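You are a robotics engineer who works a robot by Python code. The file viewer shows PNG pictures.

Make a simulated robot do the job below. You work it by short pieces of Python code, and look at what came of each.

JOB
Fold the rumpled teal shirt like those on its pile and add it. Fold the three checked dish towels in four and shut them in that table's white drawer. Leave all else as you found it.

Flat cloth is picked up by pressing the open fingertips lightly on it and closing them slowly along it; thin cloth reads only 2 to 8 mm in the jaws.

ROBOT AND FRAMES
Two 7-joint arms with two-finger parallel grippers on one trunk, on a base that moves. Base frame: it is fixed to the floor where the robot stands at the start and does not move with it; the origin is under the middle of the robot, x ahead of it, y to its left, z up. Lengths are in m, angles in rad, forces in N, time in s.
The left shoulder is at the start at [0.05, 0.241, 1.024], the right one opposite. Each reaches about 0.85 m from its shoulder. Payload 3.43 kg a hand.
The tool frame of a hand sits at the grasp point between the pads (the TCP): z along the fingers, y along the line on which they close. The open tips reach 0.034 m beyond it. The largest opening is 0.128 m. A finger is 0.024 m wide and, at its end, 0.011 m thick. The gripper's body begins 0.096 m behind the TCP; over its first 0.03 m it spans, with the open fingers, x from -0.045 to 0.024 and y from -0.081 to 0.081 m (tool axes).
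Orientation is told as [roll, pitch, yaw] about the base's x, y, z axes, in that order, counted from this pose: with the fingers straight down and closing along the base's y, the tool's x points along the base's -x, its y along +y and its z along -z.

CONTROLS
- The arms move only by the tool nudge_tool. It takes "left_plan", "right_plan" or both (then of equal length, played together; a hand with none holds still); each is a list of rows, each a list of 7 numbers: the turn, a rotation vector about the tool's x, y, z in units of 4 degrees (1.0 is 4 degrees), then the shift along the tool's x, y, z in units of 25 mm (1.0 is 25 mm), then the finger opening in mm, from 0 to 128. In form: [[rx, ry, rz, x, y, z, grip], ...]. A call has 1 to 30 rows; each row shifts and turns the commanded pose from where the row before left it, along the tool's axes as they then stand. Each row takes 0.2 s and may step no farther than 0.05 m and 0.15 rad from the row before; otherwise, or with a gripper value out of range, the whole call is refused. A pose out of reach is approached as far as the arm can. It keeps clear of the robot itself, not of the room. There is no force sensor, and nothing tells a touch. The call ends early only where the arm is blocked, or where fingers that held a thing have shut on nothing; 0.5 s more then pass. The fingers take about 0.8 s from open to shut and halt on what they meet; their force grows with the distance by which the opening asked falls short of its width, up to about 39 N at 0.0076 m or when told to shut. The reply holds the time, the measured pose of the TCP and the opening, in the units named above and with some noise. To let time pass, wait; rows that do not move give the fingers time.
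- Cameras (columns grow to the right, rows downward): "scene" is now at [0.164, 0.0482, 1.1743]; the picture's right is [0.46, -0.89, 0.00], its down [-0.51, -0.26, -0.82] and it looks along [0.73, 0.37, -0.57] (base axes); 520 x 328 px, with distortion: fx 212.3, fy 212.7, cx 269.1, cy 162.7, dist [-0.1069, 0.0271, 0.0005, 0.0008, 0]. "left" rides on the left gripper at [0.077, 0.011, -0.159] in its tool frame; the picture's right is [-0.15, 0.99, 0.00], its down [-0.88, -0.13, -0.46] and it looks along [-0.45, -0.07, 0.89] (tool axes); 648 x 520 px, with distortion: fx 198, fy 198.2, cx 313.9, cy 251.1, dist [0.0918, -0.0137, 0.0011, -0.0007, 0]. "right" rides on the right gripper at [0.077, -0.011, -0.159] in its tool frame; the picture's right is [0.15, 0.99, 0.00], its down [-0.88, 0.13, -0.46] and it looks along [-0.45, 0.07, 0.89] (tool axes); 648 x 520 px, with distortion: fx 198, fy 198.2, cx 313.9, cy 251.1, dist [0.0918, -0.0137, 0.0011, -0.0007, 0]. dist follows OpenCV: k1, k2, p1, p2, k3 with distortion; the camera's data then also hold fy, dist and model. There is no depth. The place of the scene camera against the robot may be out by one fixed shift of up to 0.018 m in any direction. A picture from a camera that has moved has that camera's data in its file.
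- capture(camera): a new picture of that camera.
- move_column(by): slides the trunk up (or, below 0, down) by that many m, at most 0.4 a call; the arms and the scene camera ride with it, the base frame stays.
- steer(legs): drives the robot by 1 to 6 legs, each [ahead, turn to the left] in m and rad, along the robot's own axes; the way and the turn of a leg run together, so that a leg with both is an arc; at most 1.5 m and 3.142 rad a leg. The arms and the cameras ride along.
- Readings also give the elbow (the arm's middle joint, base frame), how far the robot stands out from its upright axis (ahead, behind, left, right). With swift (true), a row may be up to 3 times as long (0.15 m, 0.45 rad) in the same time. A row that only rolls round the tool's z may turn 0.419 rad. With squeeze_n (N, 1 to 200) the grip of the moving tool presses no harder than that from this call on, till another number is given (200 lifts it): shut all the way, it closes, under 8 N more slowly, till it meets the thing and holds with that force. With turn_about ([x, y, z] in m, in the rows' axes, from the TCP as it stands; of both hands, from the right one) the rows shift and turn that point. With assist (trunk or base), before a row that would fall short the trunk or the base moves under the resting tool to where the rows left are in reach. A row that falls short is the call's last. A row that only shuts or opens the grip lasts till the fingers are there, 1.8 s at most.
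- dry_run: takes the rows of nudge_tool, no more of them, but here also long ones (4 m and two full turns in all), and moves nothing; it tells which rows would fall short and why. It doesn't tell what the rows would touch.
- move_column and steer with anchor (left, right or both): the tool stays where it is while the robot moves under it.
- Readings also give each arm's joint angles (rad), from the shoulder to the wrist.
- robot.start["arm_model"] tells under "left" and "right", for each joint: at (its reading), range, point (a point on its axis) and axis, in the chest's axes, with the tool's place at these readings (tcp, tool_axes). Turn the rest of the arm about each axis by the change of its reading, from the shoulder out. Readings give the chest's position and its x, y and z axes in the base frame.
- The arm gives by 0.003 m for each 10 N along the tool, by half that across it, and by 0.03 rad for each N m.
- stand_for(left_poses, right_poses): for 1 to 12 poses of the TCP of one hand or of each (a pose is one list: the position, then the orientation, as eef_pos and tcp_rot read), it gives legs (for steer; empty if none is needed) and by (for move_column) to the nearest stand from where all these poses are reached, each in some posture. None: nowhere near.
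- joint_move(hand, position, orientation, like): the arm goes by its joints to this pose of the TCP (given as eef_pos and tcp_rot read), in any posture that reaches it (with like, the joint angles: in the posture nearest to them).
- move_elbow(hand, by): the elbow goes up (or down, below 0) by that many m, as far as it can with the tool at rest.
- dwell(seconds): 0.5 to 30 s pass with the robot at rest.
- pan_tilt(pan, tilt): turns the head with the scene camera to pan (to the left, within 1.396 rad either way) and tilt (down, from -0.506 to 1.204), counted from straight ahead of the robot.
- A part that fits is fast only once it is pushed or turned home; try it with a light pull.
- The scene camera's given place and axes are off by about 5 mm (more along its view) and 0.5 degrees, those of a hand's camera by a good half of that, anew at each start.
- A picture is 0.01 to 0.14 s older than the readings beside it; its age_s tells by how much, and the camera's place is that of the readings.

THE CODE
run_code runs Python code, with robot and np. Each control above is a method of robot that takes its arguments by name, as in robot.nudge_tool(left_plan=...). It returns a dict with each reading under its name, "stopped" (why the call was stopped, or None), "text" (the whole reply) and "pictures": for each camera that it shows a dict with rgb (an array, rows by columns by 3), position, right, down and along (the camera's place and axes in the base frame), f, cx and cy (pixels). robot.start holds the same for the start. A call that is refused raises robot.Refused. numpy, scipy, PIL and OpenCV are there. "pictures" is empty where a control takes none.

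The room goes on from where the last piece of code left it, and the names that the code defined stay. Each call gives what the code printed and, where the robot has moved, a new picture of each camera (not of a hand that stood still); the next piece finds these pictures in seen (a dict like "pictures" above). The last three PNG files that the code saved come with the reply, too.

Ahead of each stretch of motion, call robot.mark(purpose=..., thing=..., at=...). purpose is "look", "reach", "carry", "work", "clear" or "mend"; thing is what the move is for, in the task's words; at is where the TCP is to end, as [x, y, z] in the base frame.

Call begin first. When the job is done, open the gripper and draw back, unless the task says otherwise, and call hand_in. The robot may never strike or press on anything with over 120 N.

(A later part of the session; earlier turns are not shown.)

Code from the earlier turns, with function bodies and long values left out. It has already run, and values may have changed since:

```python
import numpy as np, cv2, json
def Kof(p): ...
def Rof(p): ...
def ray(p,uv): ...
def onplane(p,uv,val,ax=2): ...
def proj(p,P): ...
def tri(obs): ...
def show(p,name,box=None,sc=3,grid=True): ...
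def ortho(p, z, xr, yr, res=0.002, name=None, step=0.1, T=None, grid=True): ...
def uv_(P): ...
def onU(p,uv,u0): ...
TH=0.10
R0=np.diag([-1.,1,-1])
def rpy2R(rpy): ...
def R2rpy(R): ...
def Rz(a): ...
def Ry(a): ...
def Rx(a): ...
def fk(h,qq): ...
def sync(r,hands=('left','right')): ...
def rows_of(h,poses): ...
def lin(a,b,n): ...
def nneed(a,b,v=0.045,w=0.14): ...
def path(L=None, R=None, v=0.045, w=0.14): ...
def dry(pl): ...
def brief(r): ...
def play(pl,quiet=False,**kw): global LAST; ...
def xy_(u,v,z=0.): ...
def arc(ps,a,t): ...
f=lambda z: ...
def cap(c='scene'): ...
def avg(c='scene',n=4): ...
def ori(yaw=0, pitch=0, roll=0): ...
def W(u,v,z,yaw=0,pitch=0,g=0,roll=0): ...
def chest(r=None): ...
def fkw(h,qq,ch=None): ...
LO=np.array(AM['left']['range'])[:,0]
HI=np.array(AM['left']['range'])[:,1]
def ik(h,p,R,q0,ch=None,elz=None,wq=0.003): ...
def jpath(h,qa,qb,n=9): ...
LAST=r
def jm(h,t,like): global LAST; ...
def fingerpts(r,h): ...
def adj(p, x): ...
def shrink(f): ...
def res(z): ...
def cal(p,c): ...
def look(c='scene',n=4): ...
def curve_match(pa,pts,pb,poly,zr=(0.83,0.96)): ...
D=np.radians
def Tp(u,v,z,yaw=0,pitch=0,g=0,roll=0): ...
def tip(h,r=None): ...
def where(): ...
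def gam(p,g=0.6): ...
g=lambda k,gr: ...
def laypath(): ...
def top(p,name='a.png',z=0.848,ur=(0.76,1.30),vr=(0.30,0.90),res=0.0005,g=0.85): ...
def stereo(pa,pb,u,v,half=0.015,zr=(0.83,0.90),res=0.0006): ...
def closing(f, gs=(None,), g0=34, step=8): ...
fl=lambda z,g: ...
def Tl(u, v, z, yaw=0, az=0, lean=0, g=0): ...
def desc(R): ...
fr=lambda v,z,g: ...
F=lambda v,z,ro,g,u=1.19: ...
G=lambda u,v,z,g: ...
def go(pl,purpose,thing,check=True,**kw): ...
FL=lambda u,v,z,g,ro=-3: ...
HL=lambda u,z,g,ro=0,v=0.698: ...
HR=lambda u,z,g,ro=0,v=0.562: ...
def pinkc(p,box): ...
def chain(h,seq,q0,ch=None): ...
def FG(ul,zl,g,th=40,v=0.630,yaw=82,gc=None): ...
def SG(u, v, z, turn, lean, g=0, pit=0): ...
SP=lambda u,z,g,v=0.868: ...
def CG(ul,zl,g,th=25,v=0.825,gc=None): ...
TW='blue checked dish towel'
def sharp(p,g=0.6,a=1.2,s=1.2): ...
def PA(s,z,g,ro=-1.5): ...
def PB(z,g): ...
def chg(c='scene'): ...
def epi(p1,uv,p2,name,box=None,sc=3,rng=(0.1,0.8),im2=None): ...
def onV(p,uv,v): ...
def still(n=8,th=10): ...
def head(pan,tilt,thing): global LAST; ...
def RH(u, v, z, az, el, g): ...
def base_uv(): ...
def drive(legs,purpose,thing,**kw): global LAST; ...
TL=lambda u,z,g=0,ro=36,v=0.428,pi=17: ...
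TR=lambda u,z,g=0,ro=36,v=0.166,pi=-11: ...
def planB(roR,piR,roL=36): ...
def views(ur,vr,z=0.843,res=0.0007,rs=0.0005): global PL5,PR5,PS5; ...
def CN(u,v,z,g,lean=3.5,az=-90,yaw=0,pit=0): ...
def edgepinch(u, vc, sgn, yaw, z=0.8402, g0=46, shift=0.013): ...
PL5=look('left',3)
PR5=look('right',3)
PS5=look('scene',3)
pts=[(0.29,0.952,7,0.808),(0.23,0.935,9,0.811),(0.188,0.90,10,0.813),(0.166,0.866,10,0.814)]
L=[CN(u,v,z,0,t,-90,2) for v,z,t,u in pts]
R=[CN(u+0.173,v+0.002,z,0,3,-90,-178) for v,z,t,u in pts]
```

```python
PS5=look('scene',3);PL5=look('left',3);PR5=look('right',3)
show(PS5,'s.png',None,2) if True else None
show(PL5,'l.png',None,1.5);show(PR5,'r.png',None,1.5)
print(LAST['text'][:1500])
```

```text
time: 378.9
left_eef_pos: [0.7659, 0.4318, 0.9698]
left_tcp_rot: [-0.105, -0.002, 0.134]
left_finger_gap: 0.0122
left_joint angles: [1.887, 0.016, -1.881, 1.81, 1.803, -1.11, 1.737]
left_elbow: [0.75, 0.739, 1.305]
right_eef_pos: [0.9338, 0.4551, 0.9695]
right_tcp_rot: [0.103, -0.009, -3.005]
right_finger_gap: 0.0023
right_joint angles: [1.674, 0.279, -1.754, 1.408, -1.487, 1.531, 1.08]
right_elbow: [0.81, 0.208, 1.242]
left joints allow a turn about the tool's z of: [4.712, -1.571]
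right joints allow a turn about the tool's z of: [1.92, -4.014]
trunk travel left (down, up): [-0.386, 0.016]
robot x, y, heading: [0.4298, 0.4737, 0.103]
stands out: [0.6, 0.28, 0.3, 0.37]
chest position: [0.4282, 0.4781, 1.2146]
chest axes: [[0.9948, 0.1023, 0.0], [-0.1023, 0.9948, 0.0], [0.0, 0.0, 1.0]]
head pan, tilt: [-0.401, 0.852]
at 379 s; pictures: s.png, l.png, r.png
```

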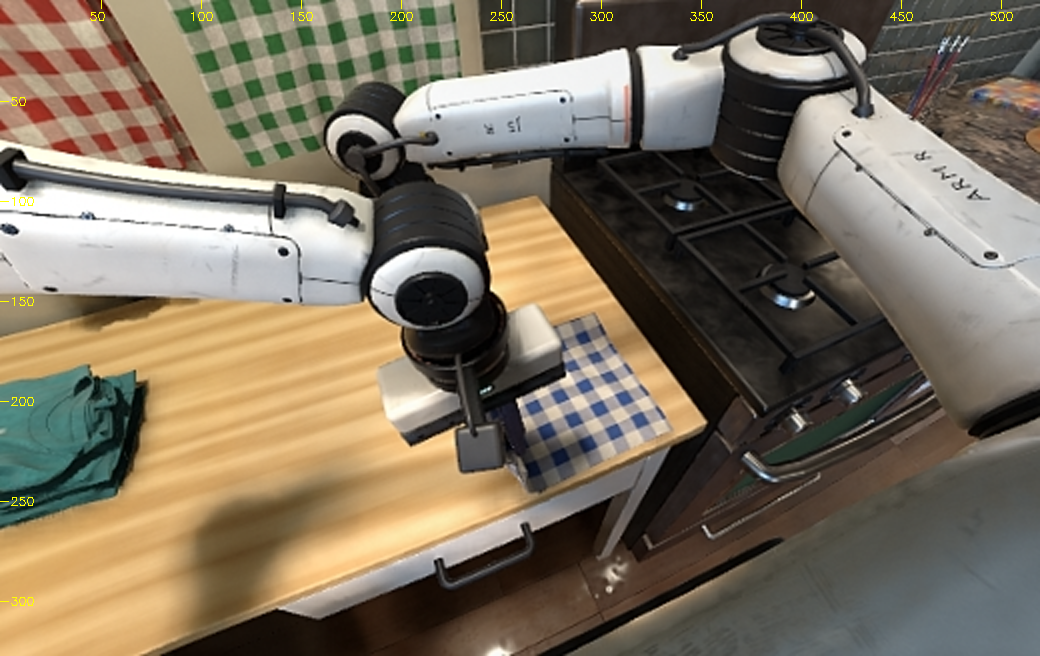

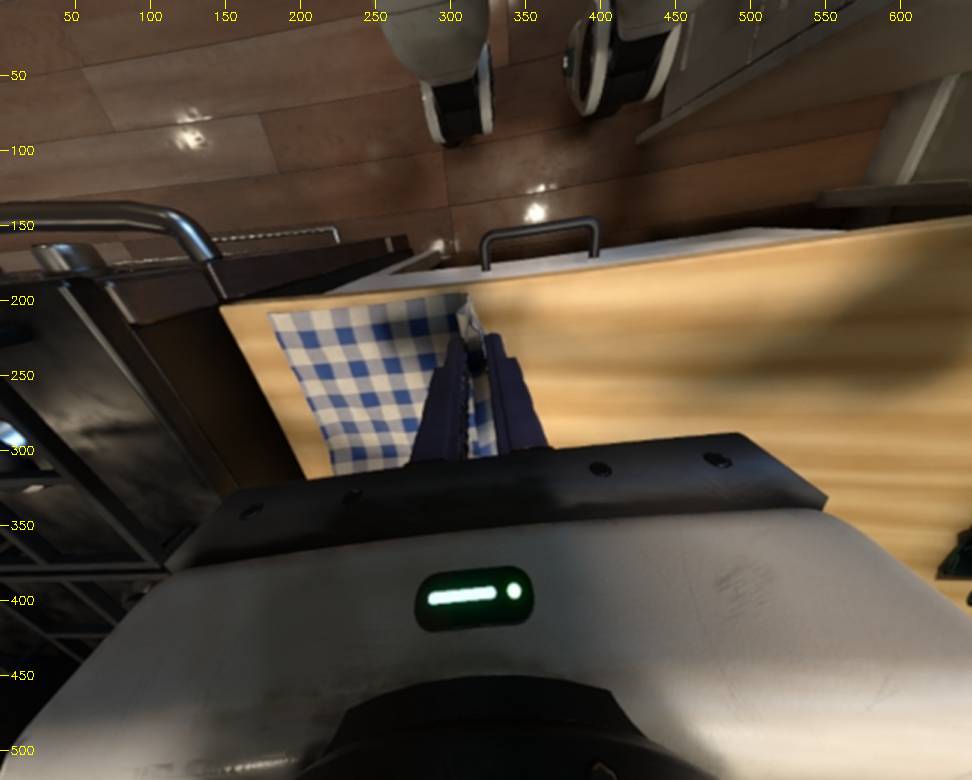

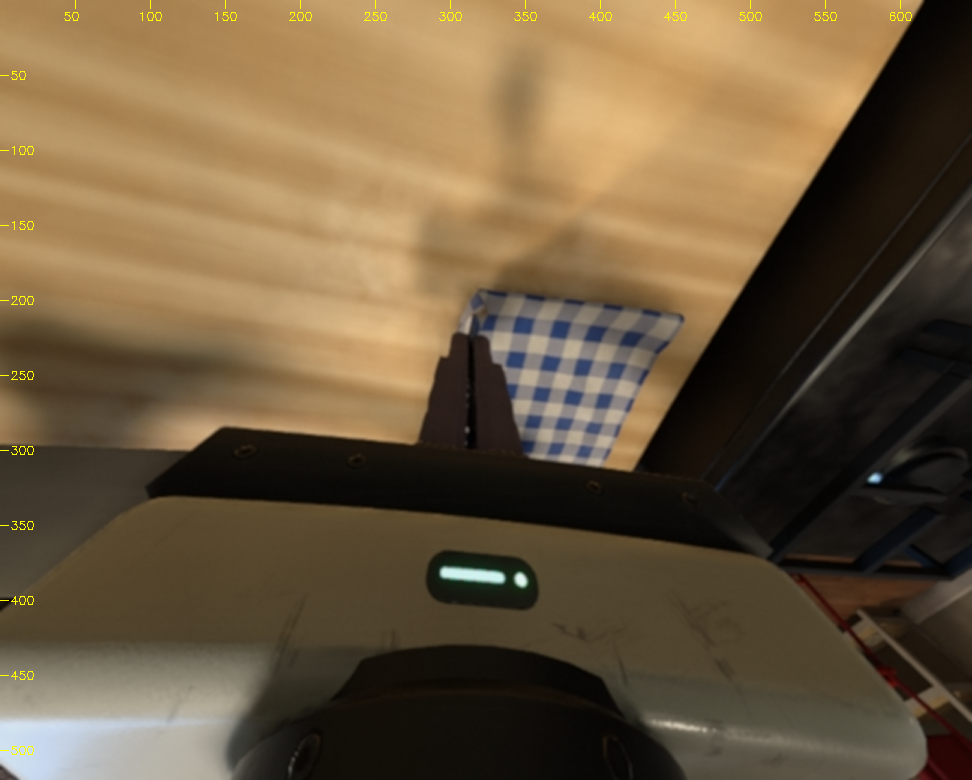

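```python
show(gam(PL5,0.6),'l.png',(220,0,600,170),3)
for px in [(305,92),(405,78),(440,55),(452,15),(425,96),(480,62),(520,30)]:
    print(px,uv_(onplane(PL5,px,0.0)).round(3))
```

```text
(305, 92) [[0.525 0.243 0.   ]]
(405, 78) [[0.544 0.656 0.   ]]
(440, 55) [[0.5   0.774 0.   ]]
(452, 15) [[0.404 0.792 0.   ]]
(425, 96) [[0.614 0.741 0.   ]]
(480, 62) [[0.547 0.918 0.   ]]
(520, 30) [[0.485 1.021 0.   ]]
at 379 s; pictures: l.png
```

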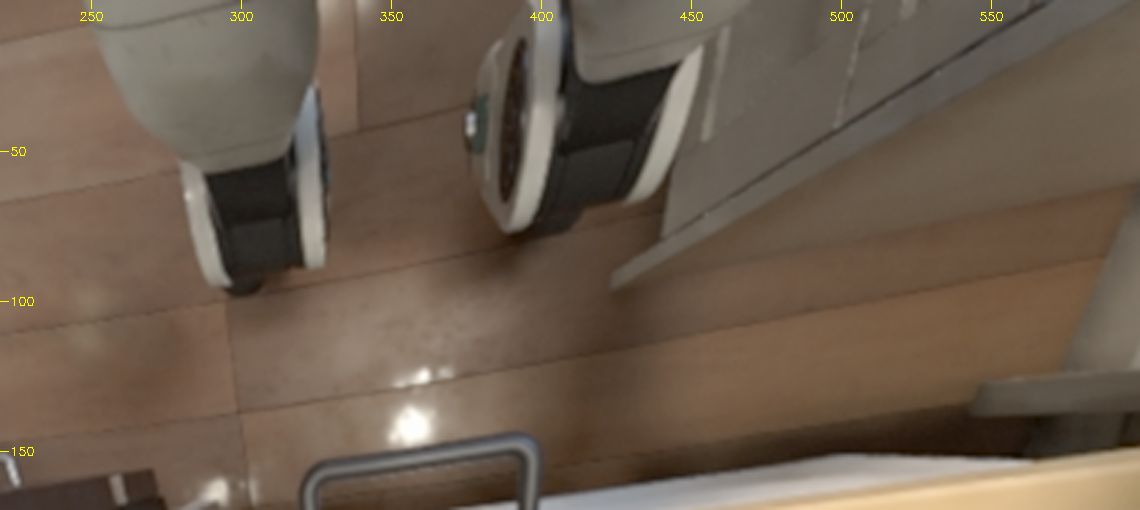

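```python
def about_base(t,ang,ahead=0.):
    # pose as it would be seen had the base turned by ang
    b=LAST['robot x, y, heading'];c=np.array([b[0],b[1],0.]);Q=Rz(-ang)
    return (c+Q@(t[0]-c),Q@t[1],t[2])
import io,contextlib
def qdry(pl):
    with contextlib.redirect_stdout(io.StringIO()):
        r_=dry(pl)
    return r_['text']
for ang in (0,-0.15,-0.25):
  for ln in (0,10,18,26):
    L=[CN(0.808,0.29,0.952,0,ln*0.4+3,-90,2),CN(0.811,0.23,0.935,0,ln*.8,-90,2),CN(0.814,0.166,0.866,0,ln,-90,2),CN(0.814,0.161,0.853,0,ln,-90,2),CN(0.814,0.12,0.853,26,ln,-90,2)]
    R=[CN(0.981,0.29,0.952,0,0,-90,-178),CN(0.984,0.23,0.935,0,0,-90,-178),CN(0.987,0.166,0.866,0,0,-90,-178),CN(0.987,0.161,0.853,0,0,-90,-178),CN(0.987,0.12,0.853,26,0,-90,-178)]
    L=[about_base(t,ang) for t in L];R=[about_base(t,ang) for t in R]
    print(ang,ln,qdry(path(L=L,R=R))[:260])
```

```text
0 0 left hand would fall short: row 3, 4, 5, 6, 7, 8, 9 (row 3: the arm would meet the robot's body; short by 0.008 m and 0.0 rad; no clear posture reaches the last pose from here; with assist the robot looks for a place from which the rows are in reach)
0 10 left hand would fall short: row 5, 6, 7, 8, 9 (row 5: the arm would meet the robot's body; short by 0.02 m and 0.0 rad; no clear posture reaches the last pose from here; it does with the tool turned by [-0.524, -0.07, 0.0] rad about the base axes; with assist 
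0 18 left hand would fall short: row 7, 8, 9 (row 7: the arm would meet the robot's body; short by 0.026 m and 0.017 rad; no clear posture reaches the last pose from here; it does with the tool turned by [-0.524, -0.07, 0.0] rad about the base axes; with assist the
0 26 left hand would fall short: row 9 (row 9: the arm would meet the robot's body; short by 0.041 m and 0.0 rad; no clear posture reaches the last pose from here; it does with the tool turned by [-0.262, -0.035, 0.0] rad about the base axes; with assist the robot 
-0.15 0 left hand would fall short: row 5, 6, 7, 8, 9 (row 5: the arm would meet the robot's body; short by 0.021 m and 0.0 rad; no clear posture reaches the last pose from here; it does with the tool turned by [-0.506, -0.14, 0.0] rad about the base axes; with assist
-0.15 10 left hand would fall short: row 8, 9 (row 8: the arm would meet the robot's body; short by 0.014 m and 0.0 rad; no clear posture reaches the last pose from here; it does with the tool turned by [-0.244, -0.07, 0.0] rad about the base axes; with assist the robo
-0.15 18 left hand would fall short: row 9 (row 9: the arm would meet the robot's body; short by 0.027 m and 0.0 rad; no clear posture reaches the last pose from here; it does with the tool turned by [-0.244, -0.07, 0.0] rad about the base axes; with assist the robot l
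-0.15 26 every row is in reach
-0.25 0 left hand would fall short: row 7, 8, 9 (row 7: the arm would meet the robot's body; short by 0.014 m and 0.0 rad; no clear posture reaches the last pose from here; it does with the tool turned by [-0.489, -0.192, 0.0] rad about the base axes; with assist the 
-0.25 10 left hand would fall short: row 9 (row 9: the arm would meet the robot's body; short by 0.028 m and 0.0 rad; no clear posture reaches the last pose from here; it does with the tool turned by [-0.244, -0.105, 0.0] rad about the base axes; with assist the robot 
-0.25 18 every row is in reach
-0.25 26 every row is in reach
at 379 s; pictures: scene
```

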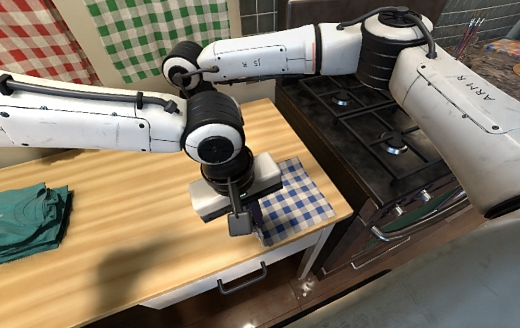

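```python
def about_base(t,ang,ahead=0.):
    b=LAST['robot x, y, heading'];c=np.array([b[0],b[1],0.]);Q=Rz(-ang)
    d=ahead*np.array([np.cos(b[2]+ang/2),np.sin(b[2]+ang/2),0.])
    return (c+Q@(t[0]-c-d),Q@t[1],t[2])
for ang,ah in ((0,-0.05),(-0.1,-0.05),(-0.15,-0.04),(-0.15,-0.08),(-0.2,-0.04),(-0.2,-0.07)):
  for ln in (5,12,20):
    L=[CN(0.808,0.29,0.952,0,ln*0.4+3,-90,2),CN(0.811,0.23,0.935,0,ln*.8,-90,2),CN(0.814,0.166,0.866,0,ln,-90,2),CN(0.814,0.161,0.853,0,ln,-90,2),CN(0.814,0.125,0.853,26,ln+4,-90,2)]
    R=[CN(0.981,0.29,0.952,0,0,-90,-178),CN(0.984,0.23,0.935,0,0,-90,-178),CN(0.987,0.166,0.866,0,0,-90,-178),CN(0.987,0.161,0.853,0,0,-90,-178),CN(0.987,0.125,0.853,26,0,-90,-178)]
    L=[about_base(t,ang,ah) for t in L];R=[about_base(t,ang,ah) for t in R]
    print(ang,ah,ln,qdry(path(L=L,R=R))[:130])
```

```text
0 -0.05 5 left hand would fall short: row 5, 6, 7, 8, 9, 10 (row 5: the arm would meet the robot's body; short by 0.026 m and 0.0 rad; no cl
0 -0.05 12 left hand would fall short: row 6, 7, 8, 9, 10 (row 6: the arm would meet the robot's body; short by 0.03 m and 0.017 rad; no clea
0 -0.05 20 left hand would fall short: row 8, 9, 10 (row 8: the arm would meet the robot's body; short by 0.019 m and 0.017 rad; no clear pos
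-0.1 -0.05 5 left hand would fall short: row 5, 6, 7, 8, 9 (row 5: the arm would meet the robot's body; short by 0.021 m and 0.0 rad; no clear 
-0.1 -0.05 12 left hand would fall short: row 7, 8, 9 (row 7: the arm would meet the robot's body; short by 0.021 m and 0.017 rad; no clear post
-0.1 -0.05 20 left hand would fall short: row 9 (row 9: the arm would meet the robot's body; short by 0.023 m and 0.052 rad; the last pose is in
-0.15 -0.04 5 left hand would fall short: row 6, 7, 8, 9 (row 6: the arm would meet the robot's body; short by 0.007 m and 0.0 rad; no clear pos
-0.15 -0.04 12 left hand would fall short: row 9 (row 9: the arm would meet the robot's body; short by 0.034 m and 0.07 rad; no clear posture rea
-0.15 -0.04 20 every row is in reach
-0.15 -0.08 5 left hand would fall short: row 7, 8, 9, 10 (row 7: the arm would meet the robot's body; short by 0.031 m and 0.0 rad; no clear po
-0.15 -0.08 12 left hand would fall short: row 8, 10 (row 8: the arm would meet the robot's body; short by 0.018 m and 0.0 rad; no clear posture 
-0.15 -0.08 20 every row is in reach
-0.2 -0.04 5 left hand would fall short: row 7, 9 (row 7: the arm would meet the robot's body; short by 0.031 m and 0.0 rad; no clear posture r
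-0.2 -0.04 12 left hand would fall short: row 9 (row 9: the arm would meet the robot's body; short by 0.021 m and 0.052 rad; no clear posture re
-0.2 -0.04 20 every row is in reach
-0.2 -0.07 5 left hand would fall short: row 7, 8, 9, 10 (row 7: the arm would meet the robot's body; short by 0.007 m and 0.0 rad; no clear po
-0.2 -0.07 12 left hand would fall short: row 10 (row 10: the arm would meet the robot's body; short by 0.032 m and 0.07 rad; no clear posture r
-0.2 -0.07 20 every row is in reach
at 379 s; pictures: scene
```

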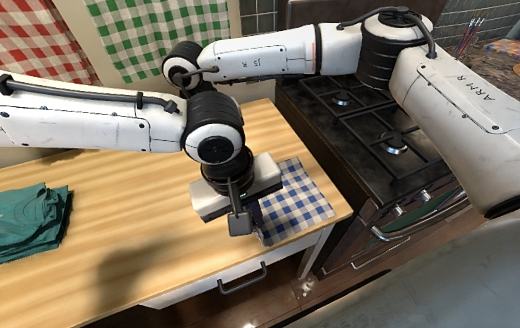

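```python
show(gam(PL5,0.7),'l.png',(160,170,360,320),5);show(gam(PR5,0.6),'r.png',(280,170,480,320),5)
for px in [(180,209),(222,315),(300,196)]: print('L',px,uv_(onplane(PL5,px,0.843)).round(4))
for px in [(454,210),(402,308),(322,194)]: print('R',px,uv_(onplane(PR5,px,0.843)).round(4))
L=[CN(0.808,0.29,0.952,0,12,-90,2),CN(0.811,0.23,0.935,0,20,-90,2),CN(0.813,0.188,0.90,0,25,-90,2),CN(0.814,0.166,0.868,0,27,-90,2),CN(0.814,0.161,0.857,0,27,-90,2),CN(0.814,0.115,0.862,26,38,-90,2)]
R=[CN(0.981,0.29,0.952,0,4,-90,-178),CN(0.984,0.23,0.935,0,2,-90,-178),CN(0.986,0.188,0.90,0,0,-90,-178),CN(0.987,0.166,0.866,0,0,-90,-178),CN(0.987,0.161,0.853,0,0,-90,-178),CN(0.987,0.115,0.853,26,0,-90,-178)]
print(qdry(path(L=L,R=R)))
```

```text
L (180, 209) [[0.7892 0.136  0.843 ]]
L (222, 315) [[1.0056 0.1262 0.843 ]]
L (300, 196) [[0.7848 0.3195 0.843 ]]
R (454, 210) [[1.0043 0.1299 0.843 ]]
R (402, 308) [[0.8029 0.1302 0.843 ]]
R (322, 194) [[0.9979 0.3349 0.843 ]]
every row is in reach
at 379 s; pictures: scene, l.png, r.png
```

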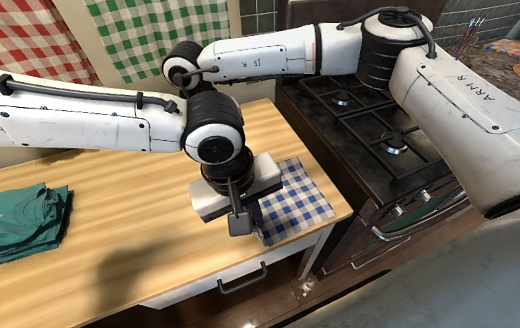

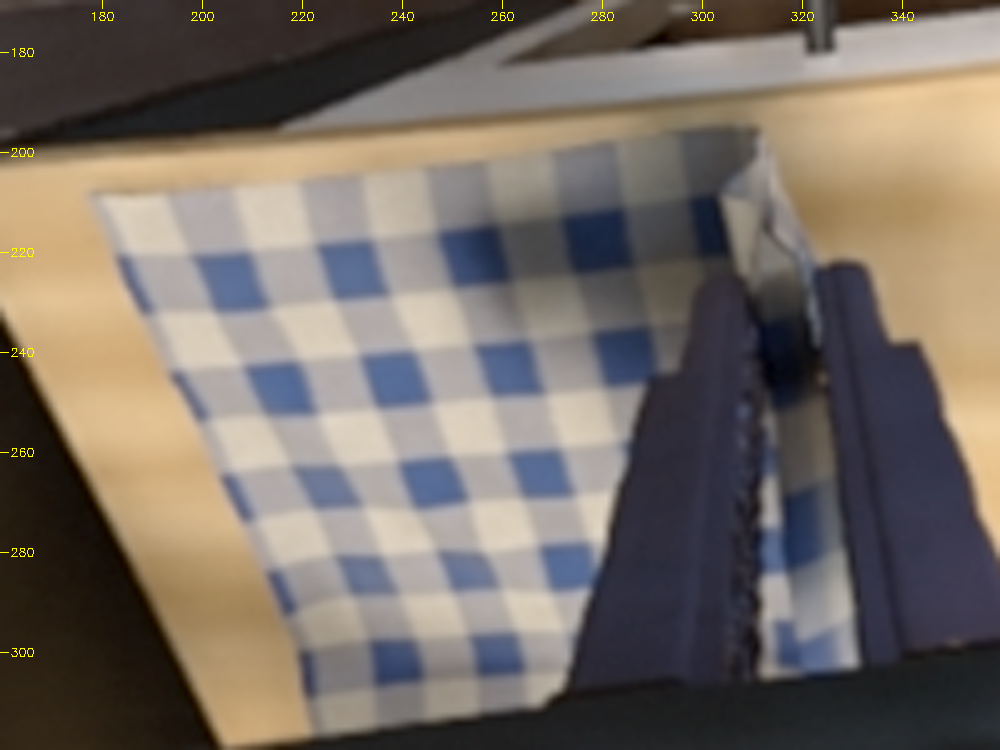

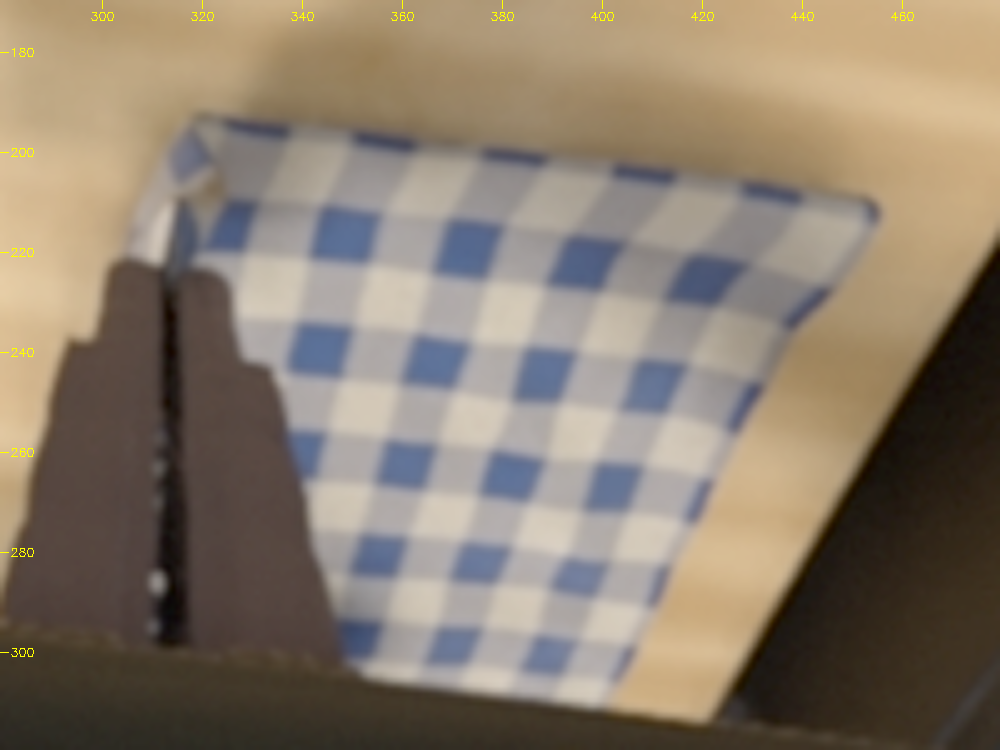

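```python
L=[CN(0.807,0.29,0.95,0,12,-90,2),CN(0.809,0.232,0.932,0,20,-90,2),CN(0.810,0.192,0.90,0,25,-90,2),CN(0.811,0.172,0.872,0,27,-90,2),CN(0.811,0.166,0.860,0,27,-90,2)]
R=[CN(0.979,0.29,0.95,0,4,-90,-178),CN(0.981,0.232,0.932,0,2,-90,-178),CN(0.982,0.192,0.90,0,0,-90,-178),CN(0.983,0.172,0.870,0,0,-90,-178),CN(0.983,0.166,0.857,0,0,-90,-178)]
go(path(L=L,R=R,v=[0.022,0.022,0.02,0.015,0.008]),'work',TW)
views((0.74,1.06),(0.06,0.38),z=0.848)
show(gam(PL5,0.7),'l.png',(200,140,440,320),4);show(gam(PR5,0.6),'r.png',(200,140,440,320),4)
```

```text
DRY 15 every row is in reach
t 382.5 stopped None base [0.4298, 0.4738, 0.103] chest z 1.2138 out [0.61, 0.28, 0.3, 0.52]
  left [0.7901 0.2612 0.891 ] [-0.469  0.016  0.136] gap 0.0119 err mm [ 1.3 -0.3  0.7] 0.005 q [1.581, -0.29, -1.951, 1.386, 1.593, -0.73, 1.731] el [0.754, 0.647, 1.209]
  right [0.961  0.2634 0.8919] [ 0.    -0.003 -3.002] gap 0.0023 err mm [-0.5  0.1  0.9] 0.006 q [1.552, 0.792, -1.815, 1.531, -1.571, 1.316, 0.702] el [0.754, 0.061, 1.205]
left tip [0.8123 0.1656 0.8607] elbow [0.8148 0.5685 1.209 ]
right tip [0.9824 0.1661 0.8579] elbow [ 0.7563 -0.0146  1.205 ]
at 383 s; pictures: scene, right, left, a.png, l.png, r.png
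```

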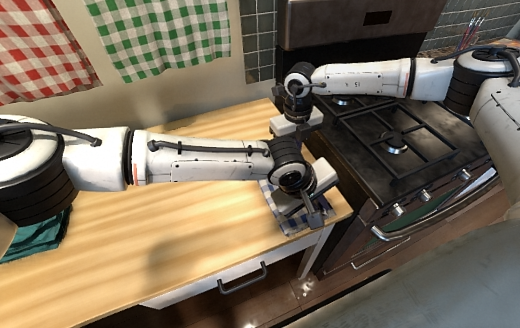

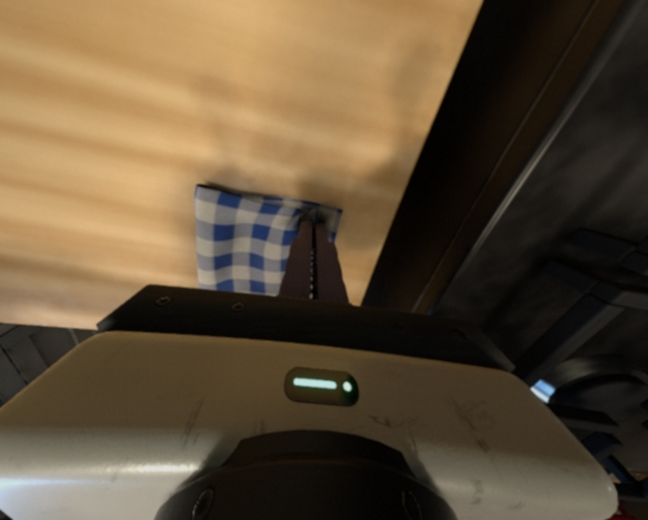

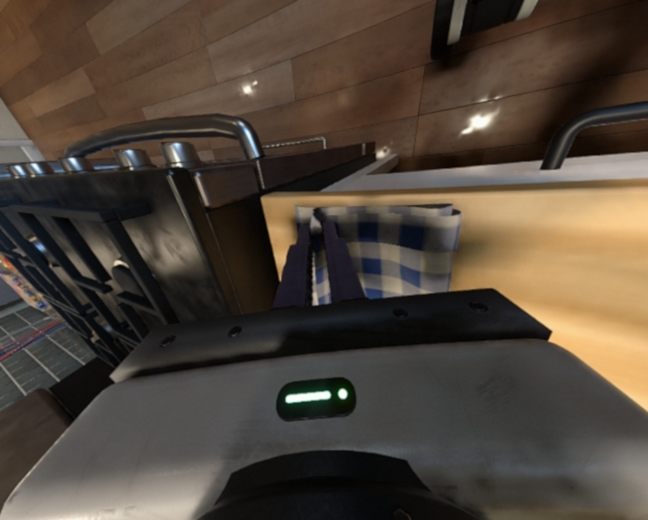

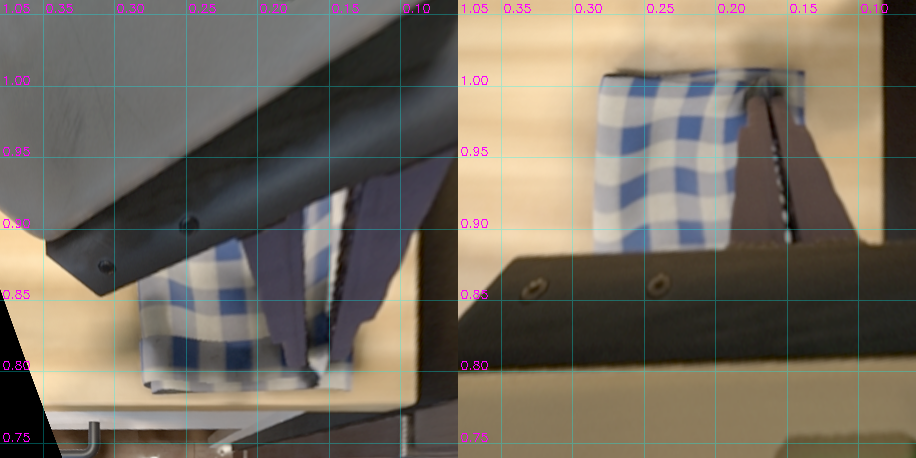

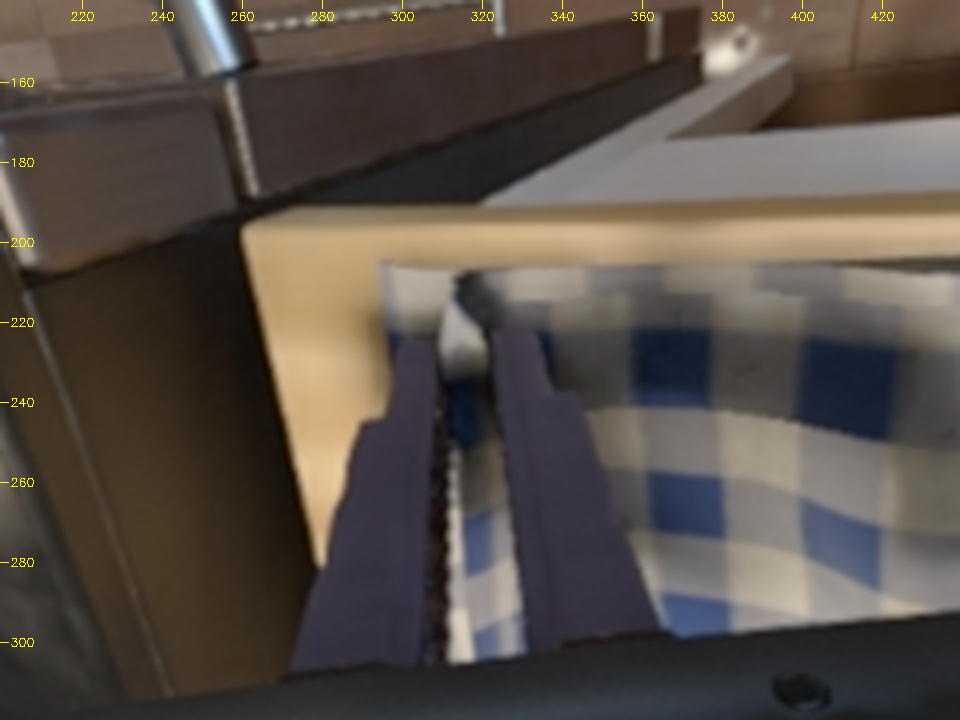

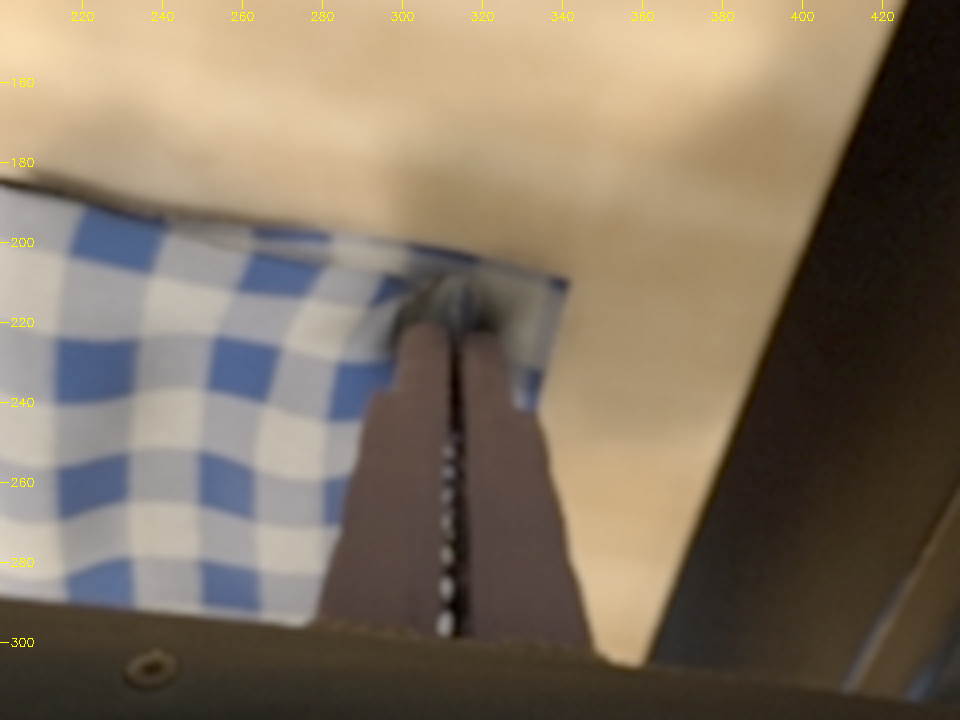

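```python
L=[CN(0.811,0.163,0.862,20,27,-90,2),CN(0.811,0.156,0.865,30,28,-90,2),CN(0.811,0.148,0.866,30,30,-90,2)]
R=[CN(0.983,0.159,0.857,16,0,-90,-178),CN(0.983,0.150,0.857,30,0,-90,-178),CN(0.983,0.143,0.857,30,0,-90,-178)]
go(path(L=L,R=R,v=0.008),'work',TW)
views((0.74,1.06),(0.06,0.38),z=0.848)
show(gam(PL5,0.7),'l.png',(240,170,400,320),5);show(gam(PR5,0.6),'r.png',(240,170,400,320),5)
```

```text
DRY 4 every row is in reach
t 383.9 stopped None base [0.4298, 0.4738, 0.103] chest z 1.2138 out [0.61, 0.28, 0.3, 0.53]
  left [0.7909 0.2451 0.8963] [-0.524  0.019  0.127] gap 0.0299 err mm [ 0.4 -0.   0.9] 0.004 q [1.559, -0.3, -1.932, 1.361, 1.578, -0.696, 1.716] el [0.754, 0.644, 1.203]
  right [0.9642 0.2403 0.8916] [-0.002  0.002 -3.007] gap 0.0304 err mm [ 0.4 -0.1  0.6] 0.003 q [1.55, 0.841, -1.812, 1.524, -1.574, 1.311, 0.653] el [0.745, 0.049, 1.204]
left tip [0.8113 0.1479 0.8669] elbow [0.8145 0.5655 1.203 ]
right tip [0.9834 0.1429 0.8576] elbow [ 0.7462 -0.0256  1.204 ]
at 384 s; pictures: scene, right, left, a.png, l.png, r.png
```

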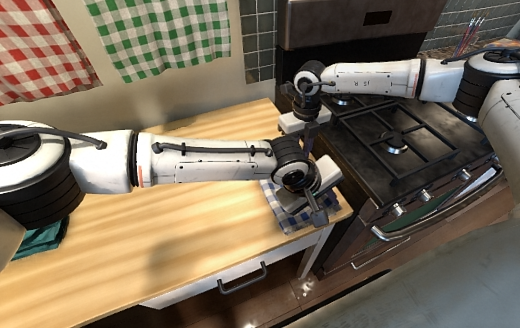

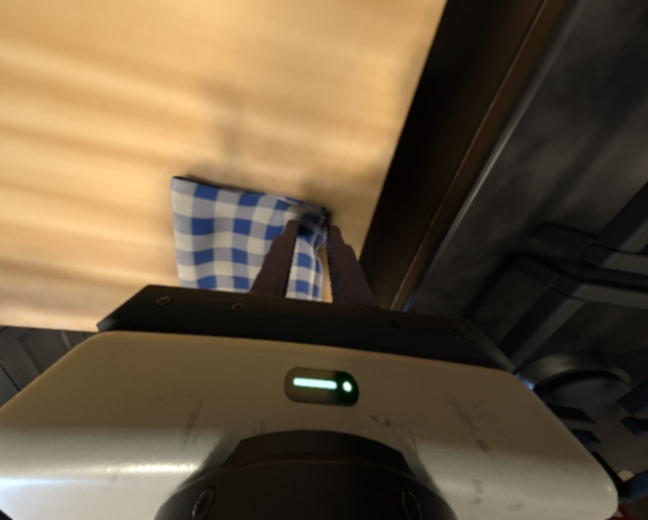

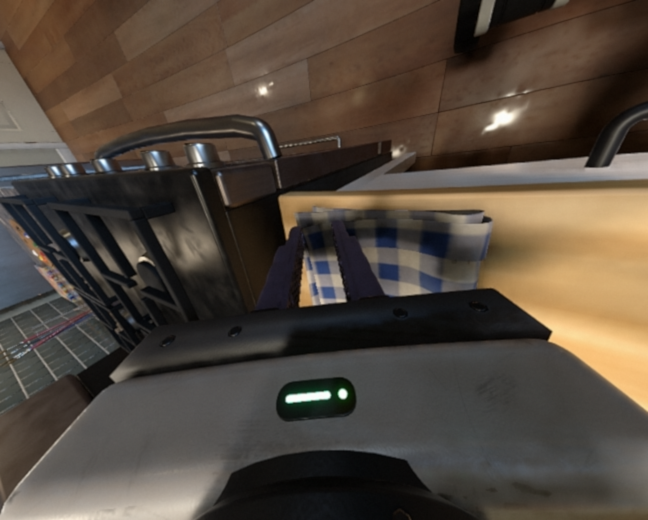

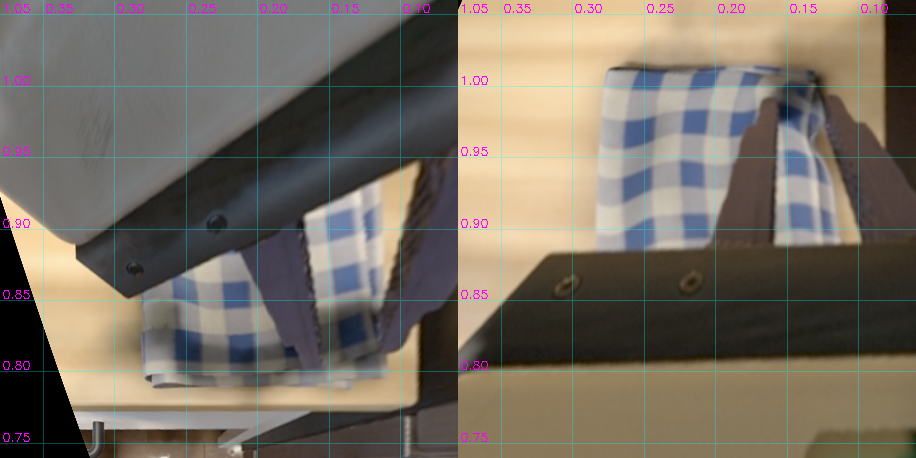

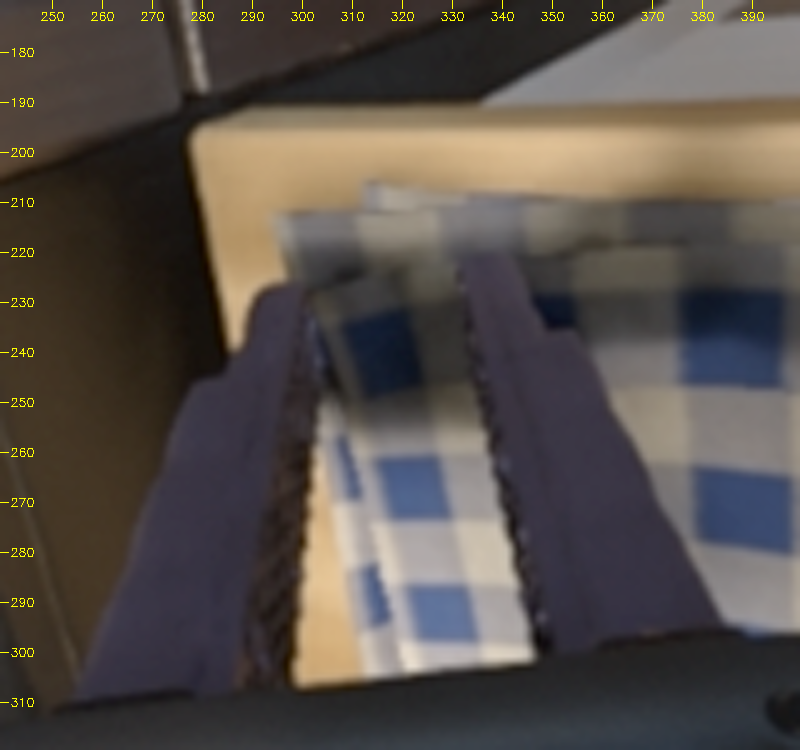

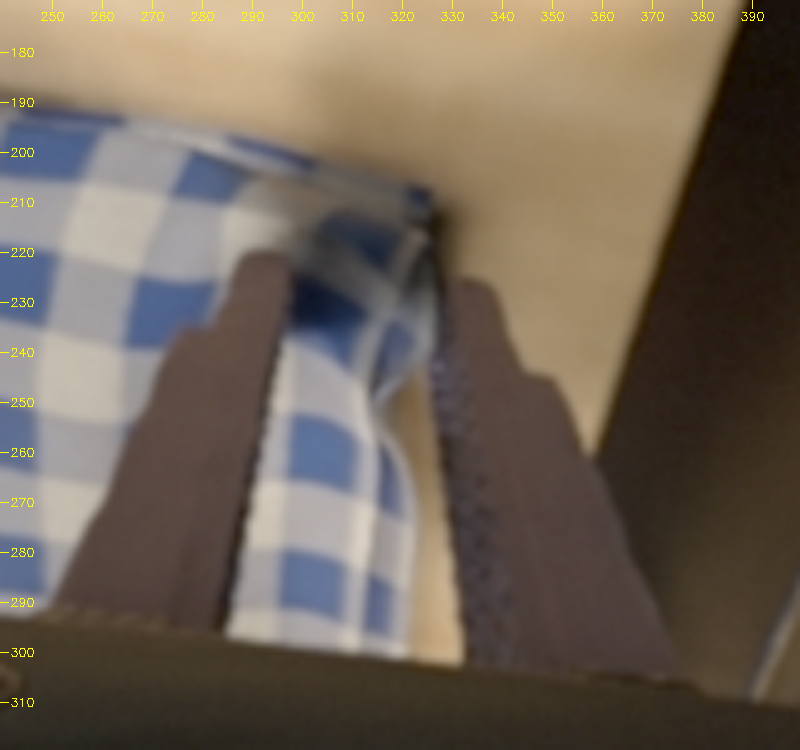

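```python
L=[CN(0.811,0.152,0.885,40,28,-90,2),CN(0.82,0.22,0.96,45,15,-90,2),CN(0.84,0.33,1.0,45,5,-90,2)]
R=[CN(0.983,0.140,0.875,42,0,-90,-178),CN(0.99,0.16,0.95,45,0,-90,-178),CN(1.0,0.18,1.0,45,0,-90,-178)]
go(path(L=L,R=R,v=[0.012,0.035,0.04]),'clear',TW)
views((0.74,1.06),(0.06,0.38),z=0.848)
```

```text
DRY 8 every row is in reach
t 386.8 stopped None base [0.4298, 0.4738, 0.103] chest z 1.2142 out [0.63, 0.28, 0.29, 0.5]
  left [0.8035 0.4149 1.0339] [-0.091  0.002  0.136] gap 0.0461 err mm [ 0.9 -0.3  0. ] 0.004 q [1.934, -0.021, -1.763, 1.599, 1.936, -1.283, 1.581] el [0.745, 0.727, 1.321]
  right [0.9774 0.2792 1.035 ] [-0.002  0.004 -3.009] gap 0.0455 err mm [0.4 0.3 1. ] 0.005 q [1.782, 0.745, -1.712, 1.473, -1.417, 1.587, 0.688] el [0.758, 0.073, 1.262]
left tip [0.841  0.3295 1.    ] elbow [0.8139 0.649  1.321 ]
right tip [1.0005 0.1803 1.001 ] elbow [ 0.7615 -0.003   1.262 ]
at 387 s; pictures: scene, right, left, t.png, a.png
```

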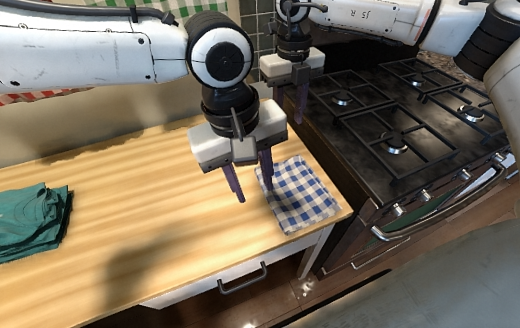

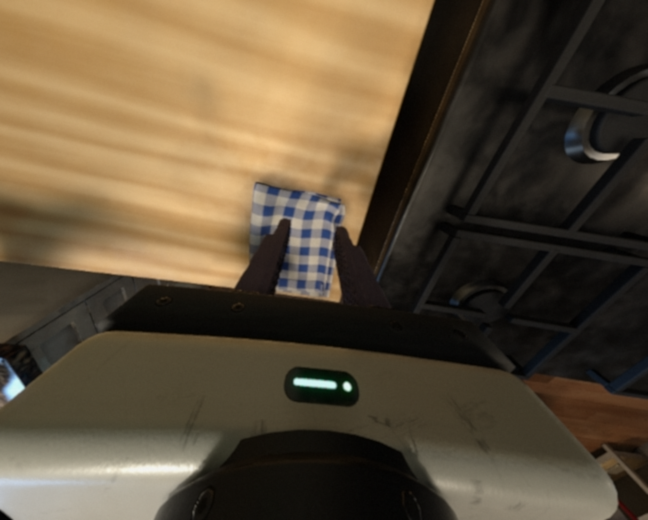

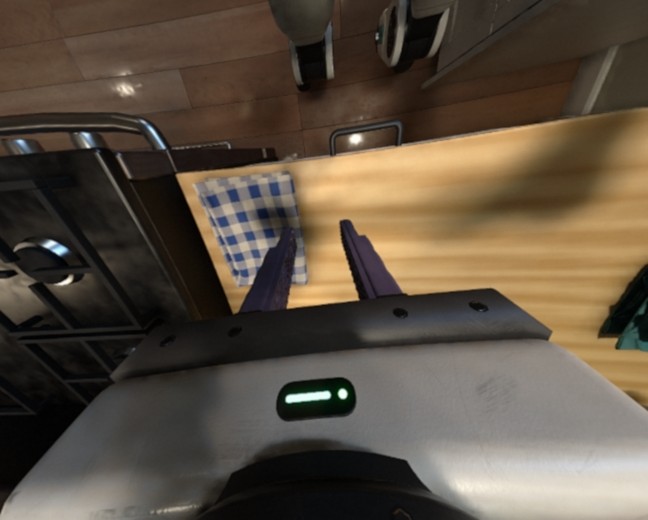

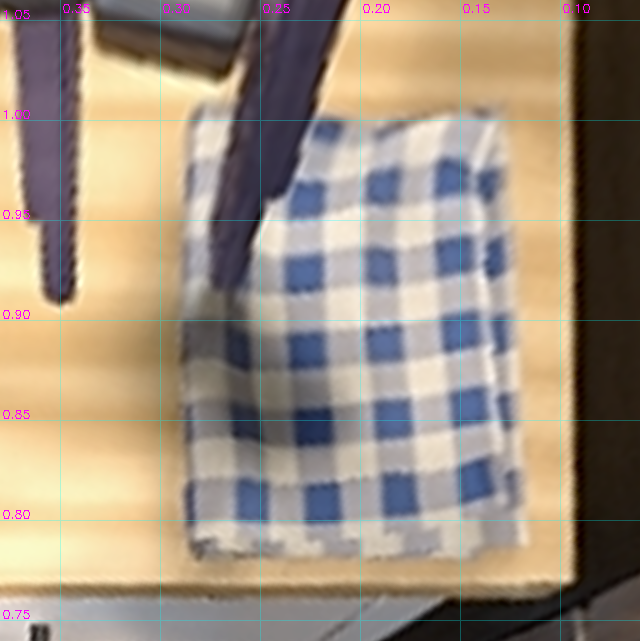

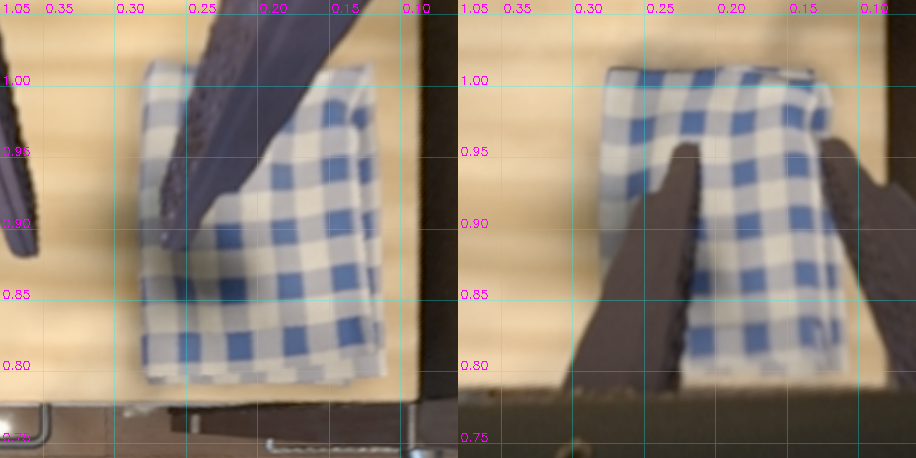

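```python
print(LO,HI)
qL=np.array(LAST['left_joint angles']);qR=np.array(LAST['right_joint angles'])
def GR(u,v,z,ro,g,az=0):
    # closing line in the vertical plane at azimuth az; ro=0 fingers down, 90 forward, >90 forward-up
    R=Rz(TH)@Rz(D(az))@Ry(-D(ro))@Rz(D(-90))@R0
    return (xy_(u,v,z)-0.034*R[:,2],R,g)
print(np.abs(GR(1,0.3,1,36,0)[1]-Tp(1,0.3,1,-90,0,0,36)[1]).max())
for h,q,v,az,mid in (('left',qL,0.53,0,Tl(0.98,0.47,1.05,-45,0,50,50)),('right',qR,0.28,0,Tl(1.08,0.24,1.05,-135,0,50,50))):
    print(h)
    chain(h,[('mid',mid),('pre0',GR(1.12,v,1.07,85,50,az)),('pre',GR(1.14,v,1.07,110,50,az)),('und',GR(1.23,v,1.085,125,50,az)),('grip',GR(1.23,v,1.125,125,0,az)),('out',GR(1.12,v,1.2,100,0,az)),('out2',GR(1.0,v,1.3,70,0,az)),('hang',GR(0.88,v+0.06,1.32,45,0,az)),('mid',GR(0.97,v+0.06,1.15,36,0,az)),('far',GR(1.1,v+0.06,0.97,36,0,az)),('end',GR(0.86,v+0.06,0.86,36,0,az))],q)
```

```text
[-1.1519 -0.4014 -2.5656  0.0349 -2.8623 -2.0071 -3.002 ] [2.9671 2.5656 2.5656 2.5133 2.8623 2.0071 3.002 ]
1.3051454412604203e-16
left
mid    [-45.  -0.  50.] [ 2.22  0.2  -2.11  2.16  1.04 -1.24  1.33] 0.0001 wrist [0.773 0.47  1.224] elbow [0.774 0.719 1.392] d 0.323
pre0   [-90.   0.  85.] [ 2.03  0.12 -2.55  1.94  0.21 -1.42  0.97] 0.0001 wrist [0.851 0.53  1.094] elbow [0.807 0.7   1.337] d 0.378
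pre    [-90.  -0. 110.] [ 1.65  0.1  -2.55  1.59 -0.24 -1.75  0.97] 0.0001 wrist [0.886 0.53  0.978] elbow [0.833 0.696 1.223] d 0.457
und    [-90.   0. 125.] [ 1.36 -0.05 -2.55  0.77 -0.4  -1.51  1.13] 0.0001 wrist [1.009 0.53  0.93 ] elbow [0.822 0.649 1.134] d 0.581
grip   [-90.   0. 125.] [ 1.49 -0.   -2.53  0.94 -0.38 -1.53  1.09] 0.0 wrist [1.009 0.53  0.97 ] elbow [0.831 0.663 1.173] d 0.562
out    [-90.   0. 100.] [ 2.08  0.29 -2.37  1.99  0.04 -1.55  0.75] 0.0001 wrist [0.854 0.53  1.153] elbow [0.793 0.749 1.35 ] d 0.366
out2   [-90.  -0.  70.] [ 2.47  0.57 -1.8   2.17  1.11 -1.41  0.1 ] 0.0001 wrist [0.746 0.53  1.392] elbow [0.696 0.825 1.424] d 0.32
hang   [-90.   0.  45.] [ 2.6   0.76 -1.53  2.05  1.82 -1.67 -0.26] 0.0 wrist [0.689 0.59  1.511] elbow [0.645 0.873 1.419] d 0.35
mid    [-90.  -0.  36.] [ 2.24  0.76 -1.78  2.1   1.51 -1.4  -0.23] 0.0 wrist [0.811 0.59  1.368] elbow [0.712 0.874 1.36 ] d 0.337
far    [-90.  -0.  36.] [ 1.82  0.59 -1.98  1.73  1.1  -1.04 -0.24] 0.0 wrist [0.941 0.59  1.188] elbow [0.784 0.832 1.272] d 0.427
end    [-90.  -0.  36.] [ 1.48  0.71 -2.13  2.47  0.42 -1.48  0.42] 0.0001 wrist [0.701 0.59  1.078] elbow [0.766 0.865 1.181] d 0.239
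right
mid    [-135.   -0.   50.] [ 1.77  0.85 -1.77  2.04 -2.34  1.2   0.61] 0.0001 wrist [0.873 0.24  1.224] elbow [ 0.74  -0.028  1.254] d 0.352
pre0   [-90.   0.  85.] [ 2.1   0.22 -2.55  2.   -2.84  1.38  0.91] 0.0319 wrist [0.853 0.314 1.116] elbow [0.797 0.137 1.353] d 0.364
pre    [-90.  -0. 110.] [ 1.85 -0.01 -2.55  1.7  -2.84  1.76  1.03] 0.0895 wrist [0.875 0.375 1.041] elbow [0.827 0.207 1.285] d 0.432
und    [-90.   0. 125.] [ 1.68 -0.11 -2.55  1.13 -2.84  1.58  1.  ] 0.1302 wrist [0.983 0.401 1.029] elbow [0.831 0.238 1.231] d 0.537
grip   [-90.   0. 125.] [ 1.77 -0.09 -2.55  1.21 -2.84  1.58  0.99] 0.1214 wrist [0.983 0.396 1.06 ] elbow [0.829 0.232 1.259] d 0.525
out    [-90.   0. 100.] [ 2.3   0.19 -2.55  2.05 -2.84  1.49  0.94] 0.0366 wrist [0.849 0.32  1.178] elbow [0.764 0.146 1.407] d 0.351
out2   [-90.  -0.  70.] [ 2.79  0.67 -2.16  2.26 -1.97  1.13  0.11] 0.0001 wrist [0.746 0.28  1.392] elbow [0.622 0.012 1.448] d 0.298
hang   [-90.   0.  45.] [ 2.84  0.53 -1.8   1.97 -1.18  1.44 -0.2 ] 0.0001 wrist [0.689 0.34  1.511] elbow [0.612 0.051 1.477] d 0.37
mid    [-90.  -0.  36.] [ 2.48  0.48 -2.03  2.02 -1.47  1.17 -0.1 ] 0.0 wrist [0.811 0.34  1.368] elbow [0.705 0.066 1.433] d 0.358
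far    [-90.  -0.  36.] [ 2.01  0.31 -2.24  1.65 -1.88  0.88 -0.05] 0.0 wrist [0.941 0.34  1.188] elbow [0.802 0.114 1.329] d 0.443
end    [-90.  -0.  36.] [ 1.71  0.28 -2.28  2.37 -2.51  1.42  0.77] 0.0001 wrist [0.701 0.34  1.079] elbow [0.825 0.121 1.243] d 0.268
at 387 s; pictures: none, as the robot has not moved
```

```python
def GR(u,v,z,ro,g,az=0,yaw=-90):
    R=Rz(TH)@Rz(D(az))@Ry(-D(ro))@Rz(D(yaw))@R0
    return (xy_(u,v,z)-0.034*R[:,2],R,g)
h='right';v=0.28;az=0
q0=[1.9,0.3,-2.4,1.7,0.2,-1.4,0.9]
qt=chain(h,[('pre0',GR(1.12,v,1.07,90,50,az,90))],q0)
chain(h,[('pre',GR(1.14,v,1.07,110,50,az,90)),('und',GR(1.23,v,1.085,125,50,az,90)),('grip',GR(1.23,v,1.125,125,0,az,90)),('out',GR(1.12,v,1.2,100,0,az,90)),('out2',GR(1.0,v,1.3,70,0,az,90)),('hang',GR(0.88,v+0.05,1.32,45,0,az,90)),('mid',GR(0.97,v+0.05,1.15,36,0,az,90)),('far',GR(1.1,v+0.05,0.97,36,0,az,90)),('end',GR(0.86,v+0.05,0.86,36,0,az,90))],qt)
for s in np.linspace(0,1,9):
    q=qR+(qt-qR)*s;P,RR,pts,_=fkw('right',q);print(round(s,2),'tip',uv_(P+0.034*RR[:,2])[0].round(3),'wrist',uv_(pts[5])[0].round(3))
```

```text
pre0   [90. -0. 90.] [ 1.93  0.35 -2.55  1.99 -0.07 -1.49  0.9 ] 0.0 wrist [0.85 0.28 1.07] elbow [0.806 0.096 1.303] d 0.367
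pre    [ 90.  -0. 110.] [ 1.65  0.29 -2.55  1.66 -0.38 -1.72  0.97] 0.0 wrist [0.886 0.28  0.978] elbow [0.826 0.116 1.222] d 0.441
und    [ 90.   0. 125.] [ 1.4   0.09 -2.55  0.89 -0.46 -1.55  1.18] 0.0001 wrist [1.009 0.28  0.93 ] elbow [0.827 0.176 1.146] d 0.568
grip   [ 90.   0. 125.] [ 1.52  0.13 -2.54  1.04 -0.45 -1.56  1.14] 0.0 wrist [1.009 0.28  0.97 ] elbow [0.832 0.162 1.183] d 0.55
out    [ 90.   0. 100.] [ 2.15  0.42 -2.48  2.07 -0.06 -1.49  0.81] 0.0001 wrist [0.854 0.28  1.153] elbow [0.774 0.076 1.359] d 0.347
out2   [90. -0. 70.] [ 2.62  0.74 -1.98  2.26  1.13 -1.26  0.04] 0.0001 wrist [0.746 0.28  1.392] elbow [ 0.651 -0.004  1.42 ] d 0.298
hang   [90.  0. 45.] [ 2.72  0.58 -1.67  1.99  1.89 -1.55 -0.18] 0.0001 wrist [0.689 0.33  1.511] elbow [0.637 0.038 1.46 ] d 0.366
mid    [90. -0. 36.] [ 2.37  0.55 -1.91  2.04  1.59 -1.29 -0.11] 0.0 wrist [0.811 0.33  1.368] elbow [0.721 0.046 1.406] d 0.354
far    [90. -0. 36.] [ 1.92  0.39 -2.12  1.67  1.19 -0.97 -0.1 ] 0.0 wrist [0.941 0.33  1.188] elbow [0.803 0.09  1.305] d 0.44
end    [90. -0. 36.] [ 1.62  0.39 -2.21  2.39  0.58 -1.48  0.66] 0.0001 wrist [0.701 0.33  1.078] elbow [0.818 0.089 1.216] d 0.262
0.0 tip [1.   0.18 1.  ] wrist [1.   0.18 1.27]
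0.12 tip [1.015 0.291 0.987] wrist [0.989 0.213 1.243]
0.25 tip [1.02  0.388 0.994] wrist [0.975 0.24  1.216]
0.38 tip [1.028 0.457 1.016] wrist [0.958 0.261 1.188]
0.5 tip [1.048 0.491 1.039] wrist [0.939 0.276 1.16 ]
0.62 tip [1.078 0.488 1.054] wrist [0.918 0.286 1.134]
0.75 tip [1.109 0.446 1.059] wrist [0.895 0.289 1.11 ]
0.88 tip [1.127 0.373 1.06 ] wrist [0.873 0.287 1.088]
1.0 tip [1.12 0.28 1.07] wrist [0.85 0.28 1.07]
at 387 s; pictures: none, as the robot has not moved
```

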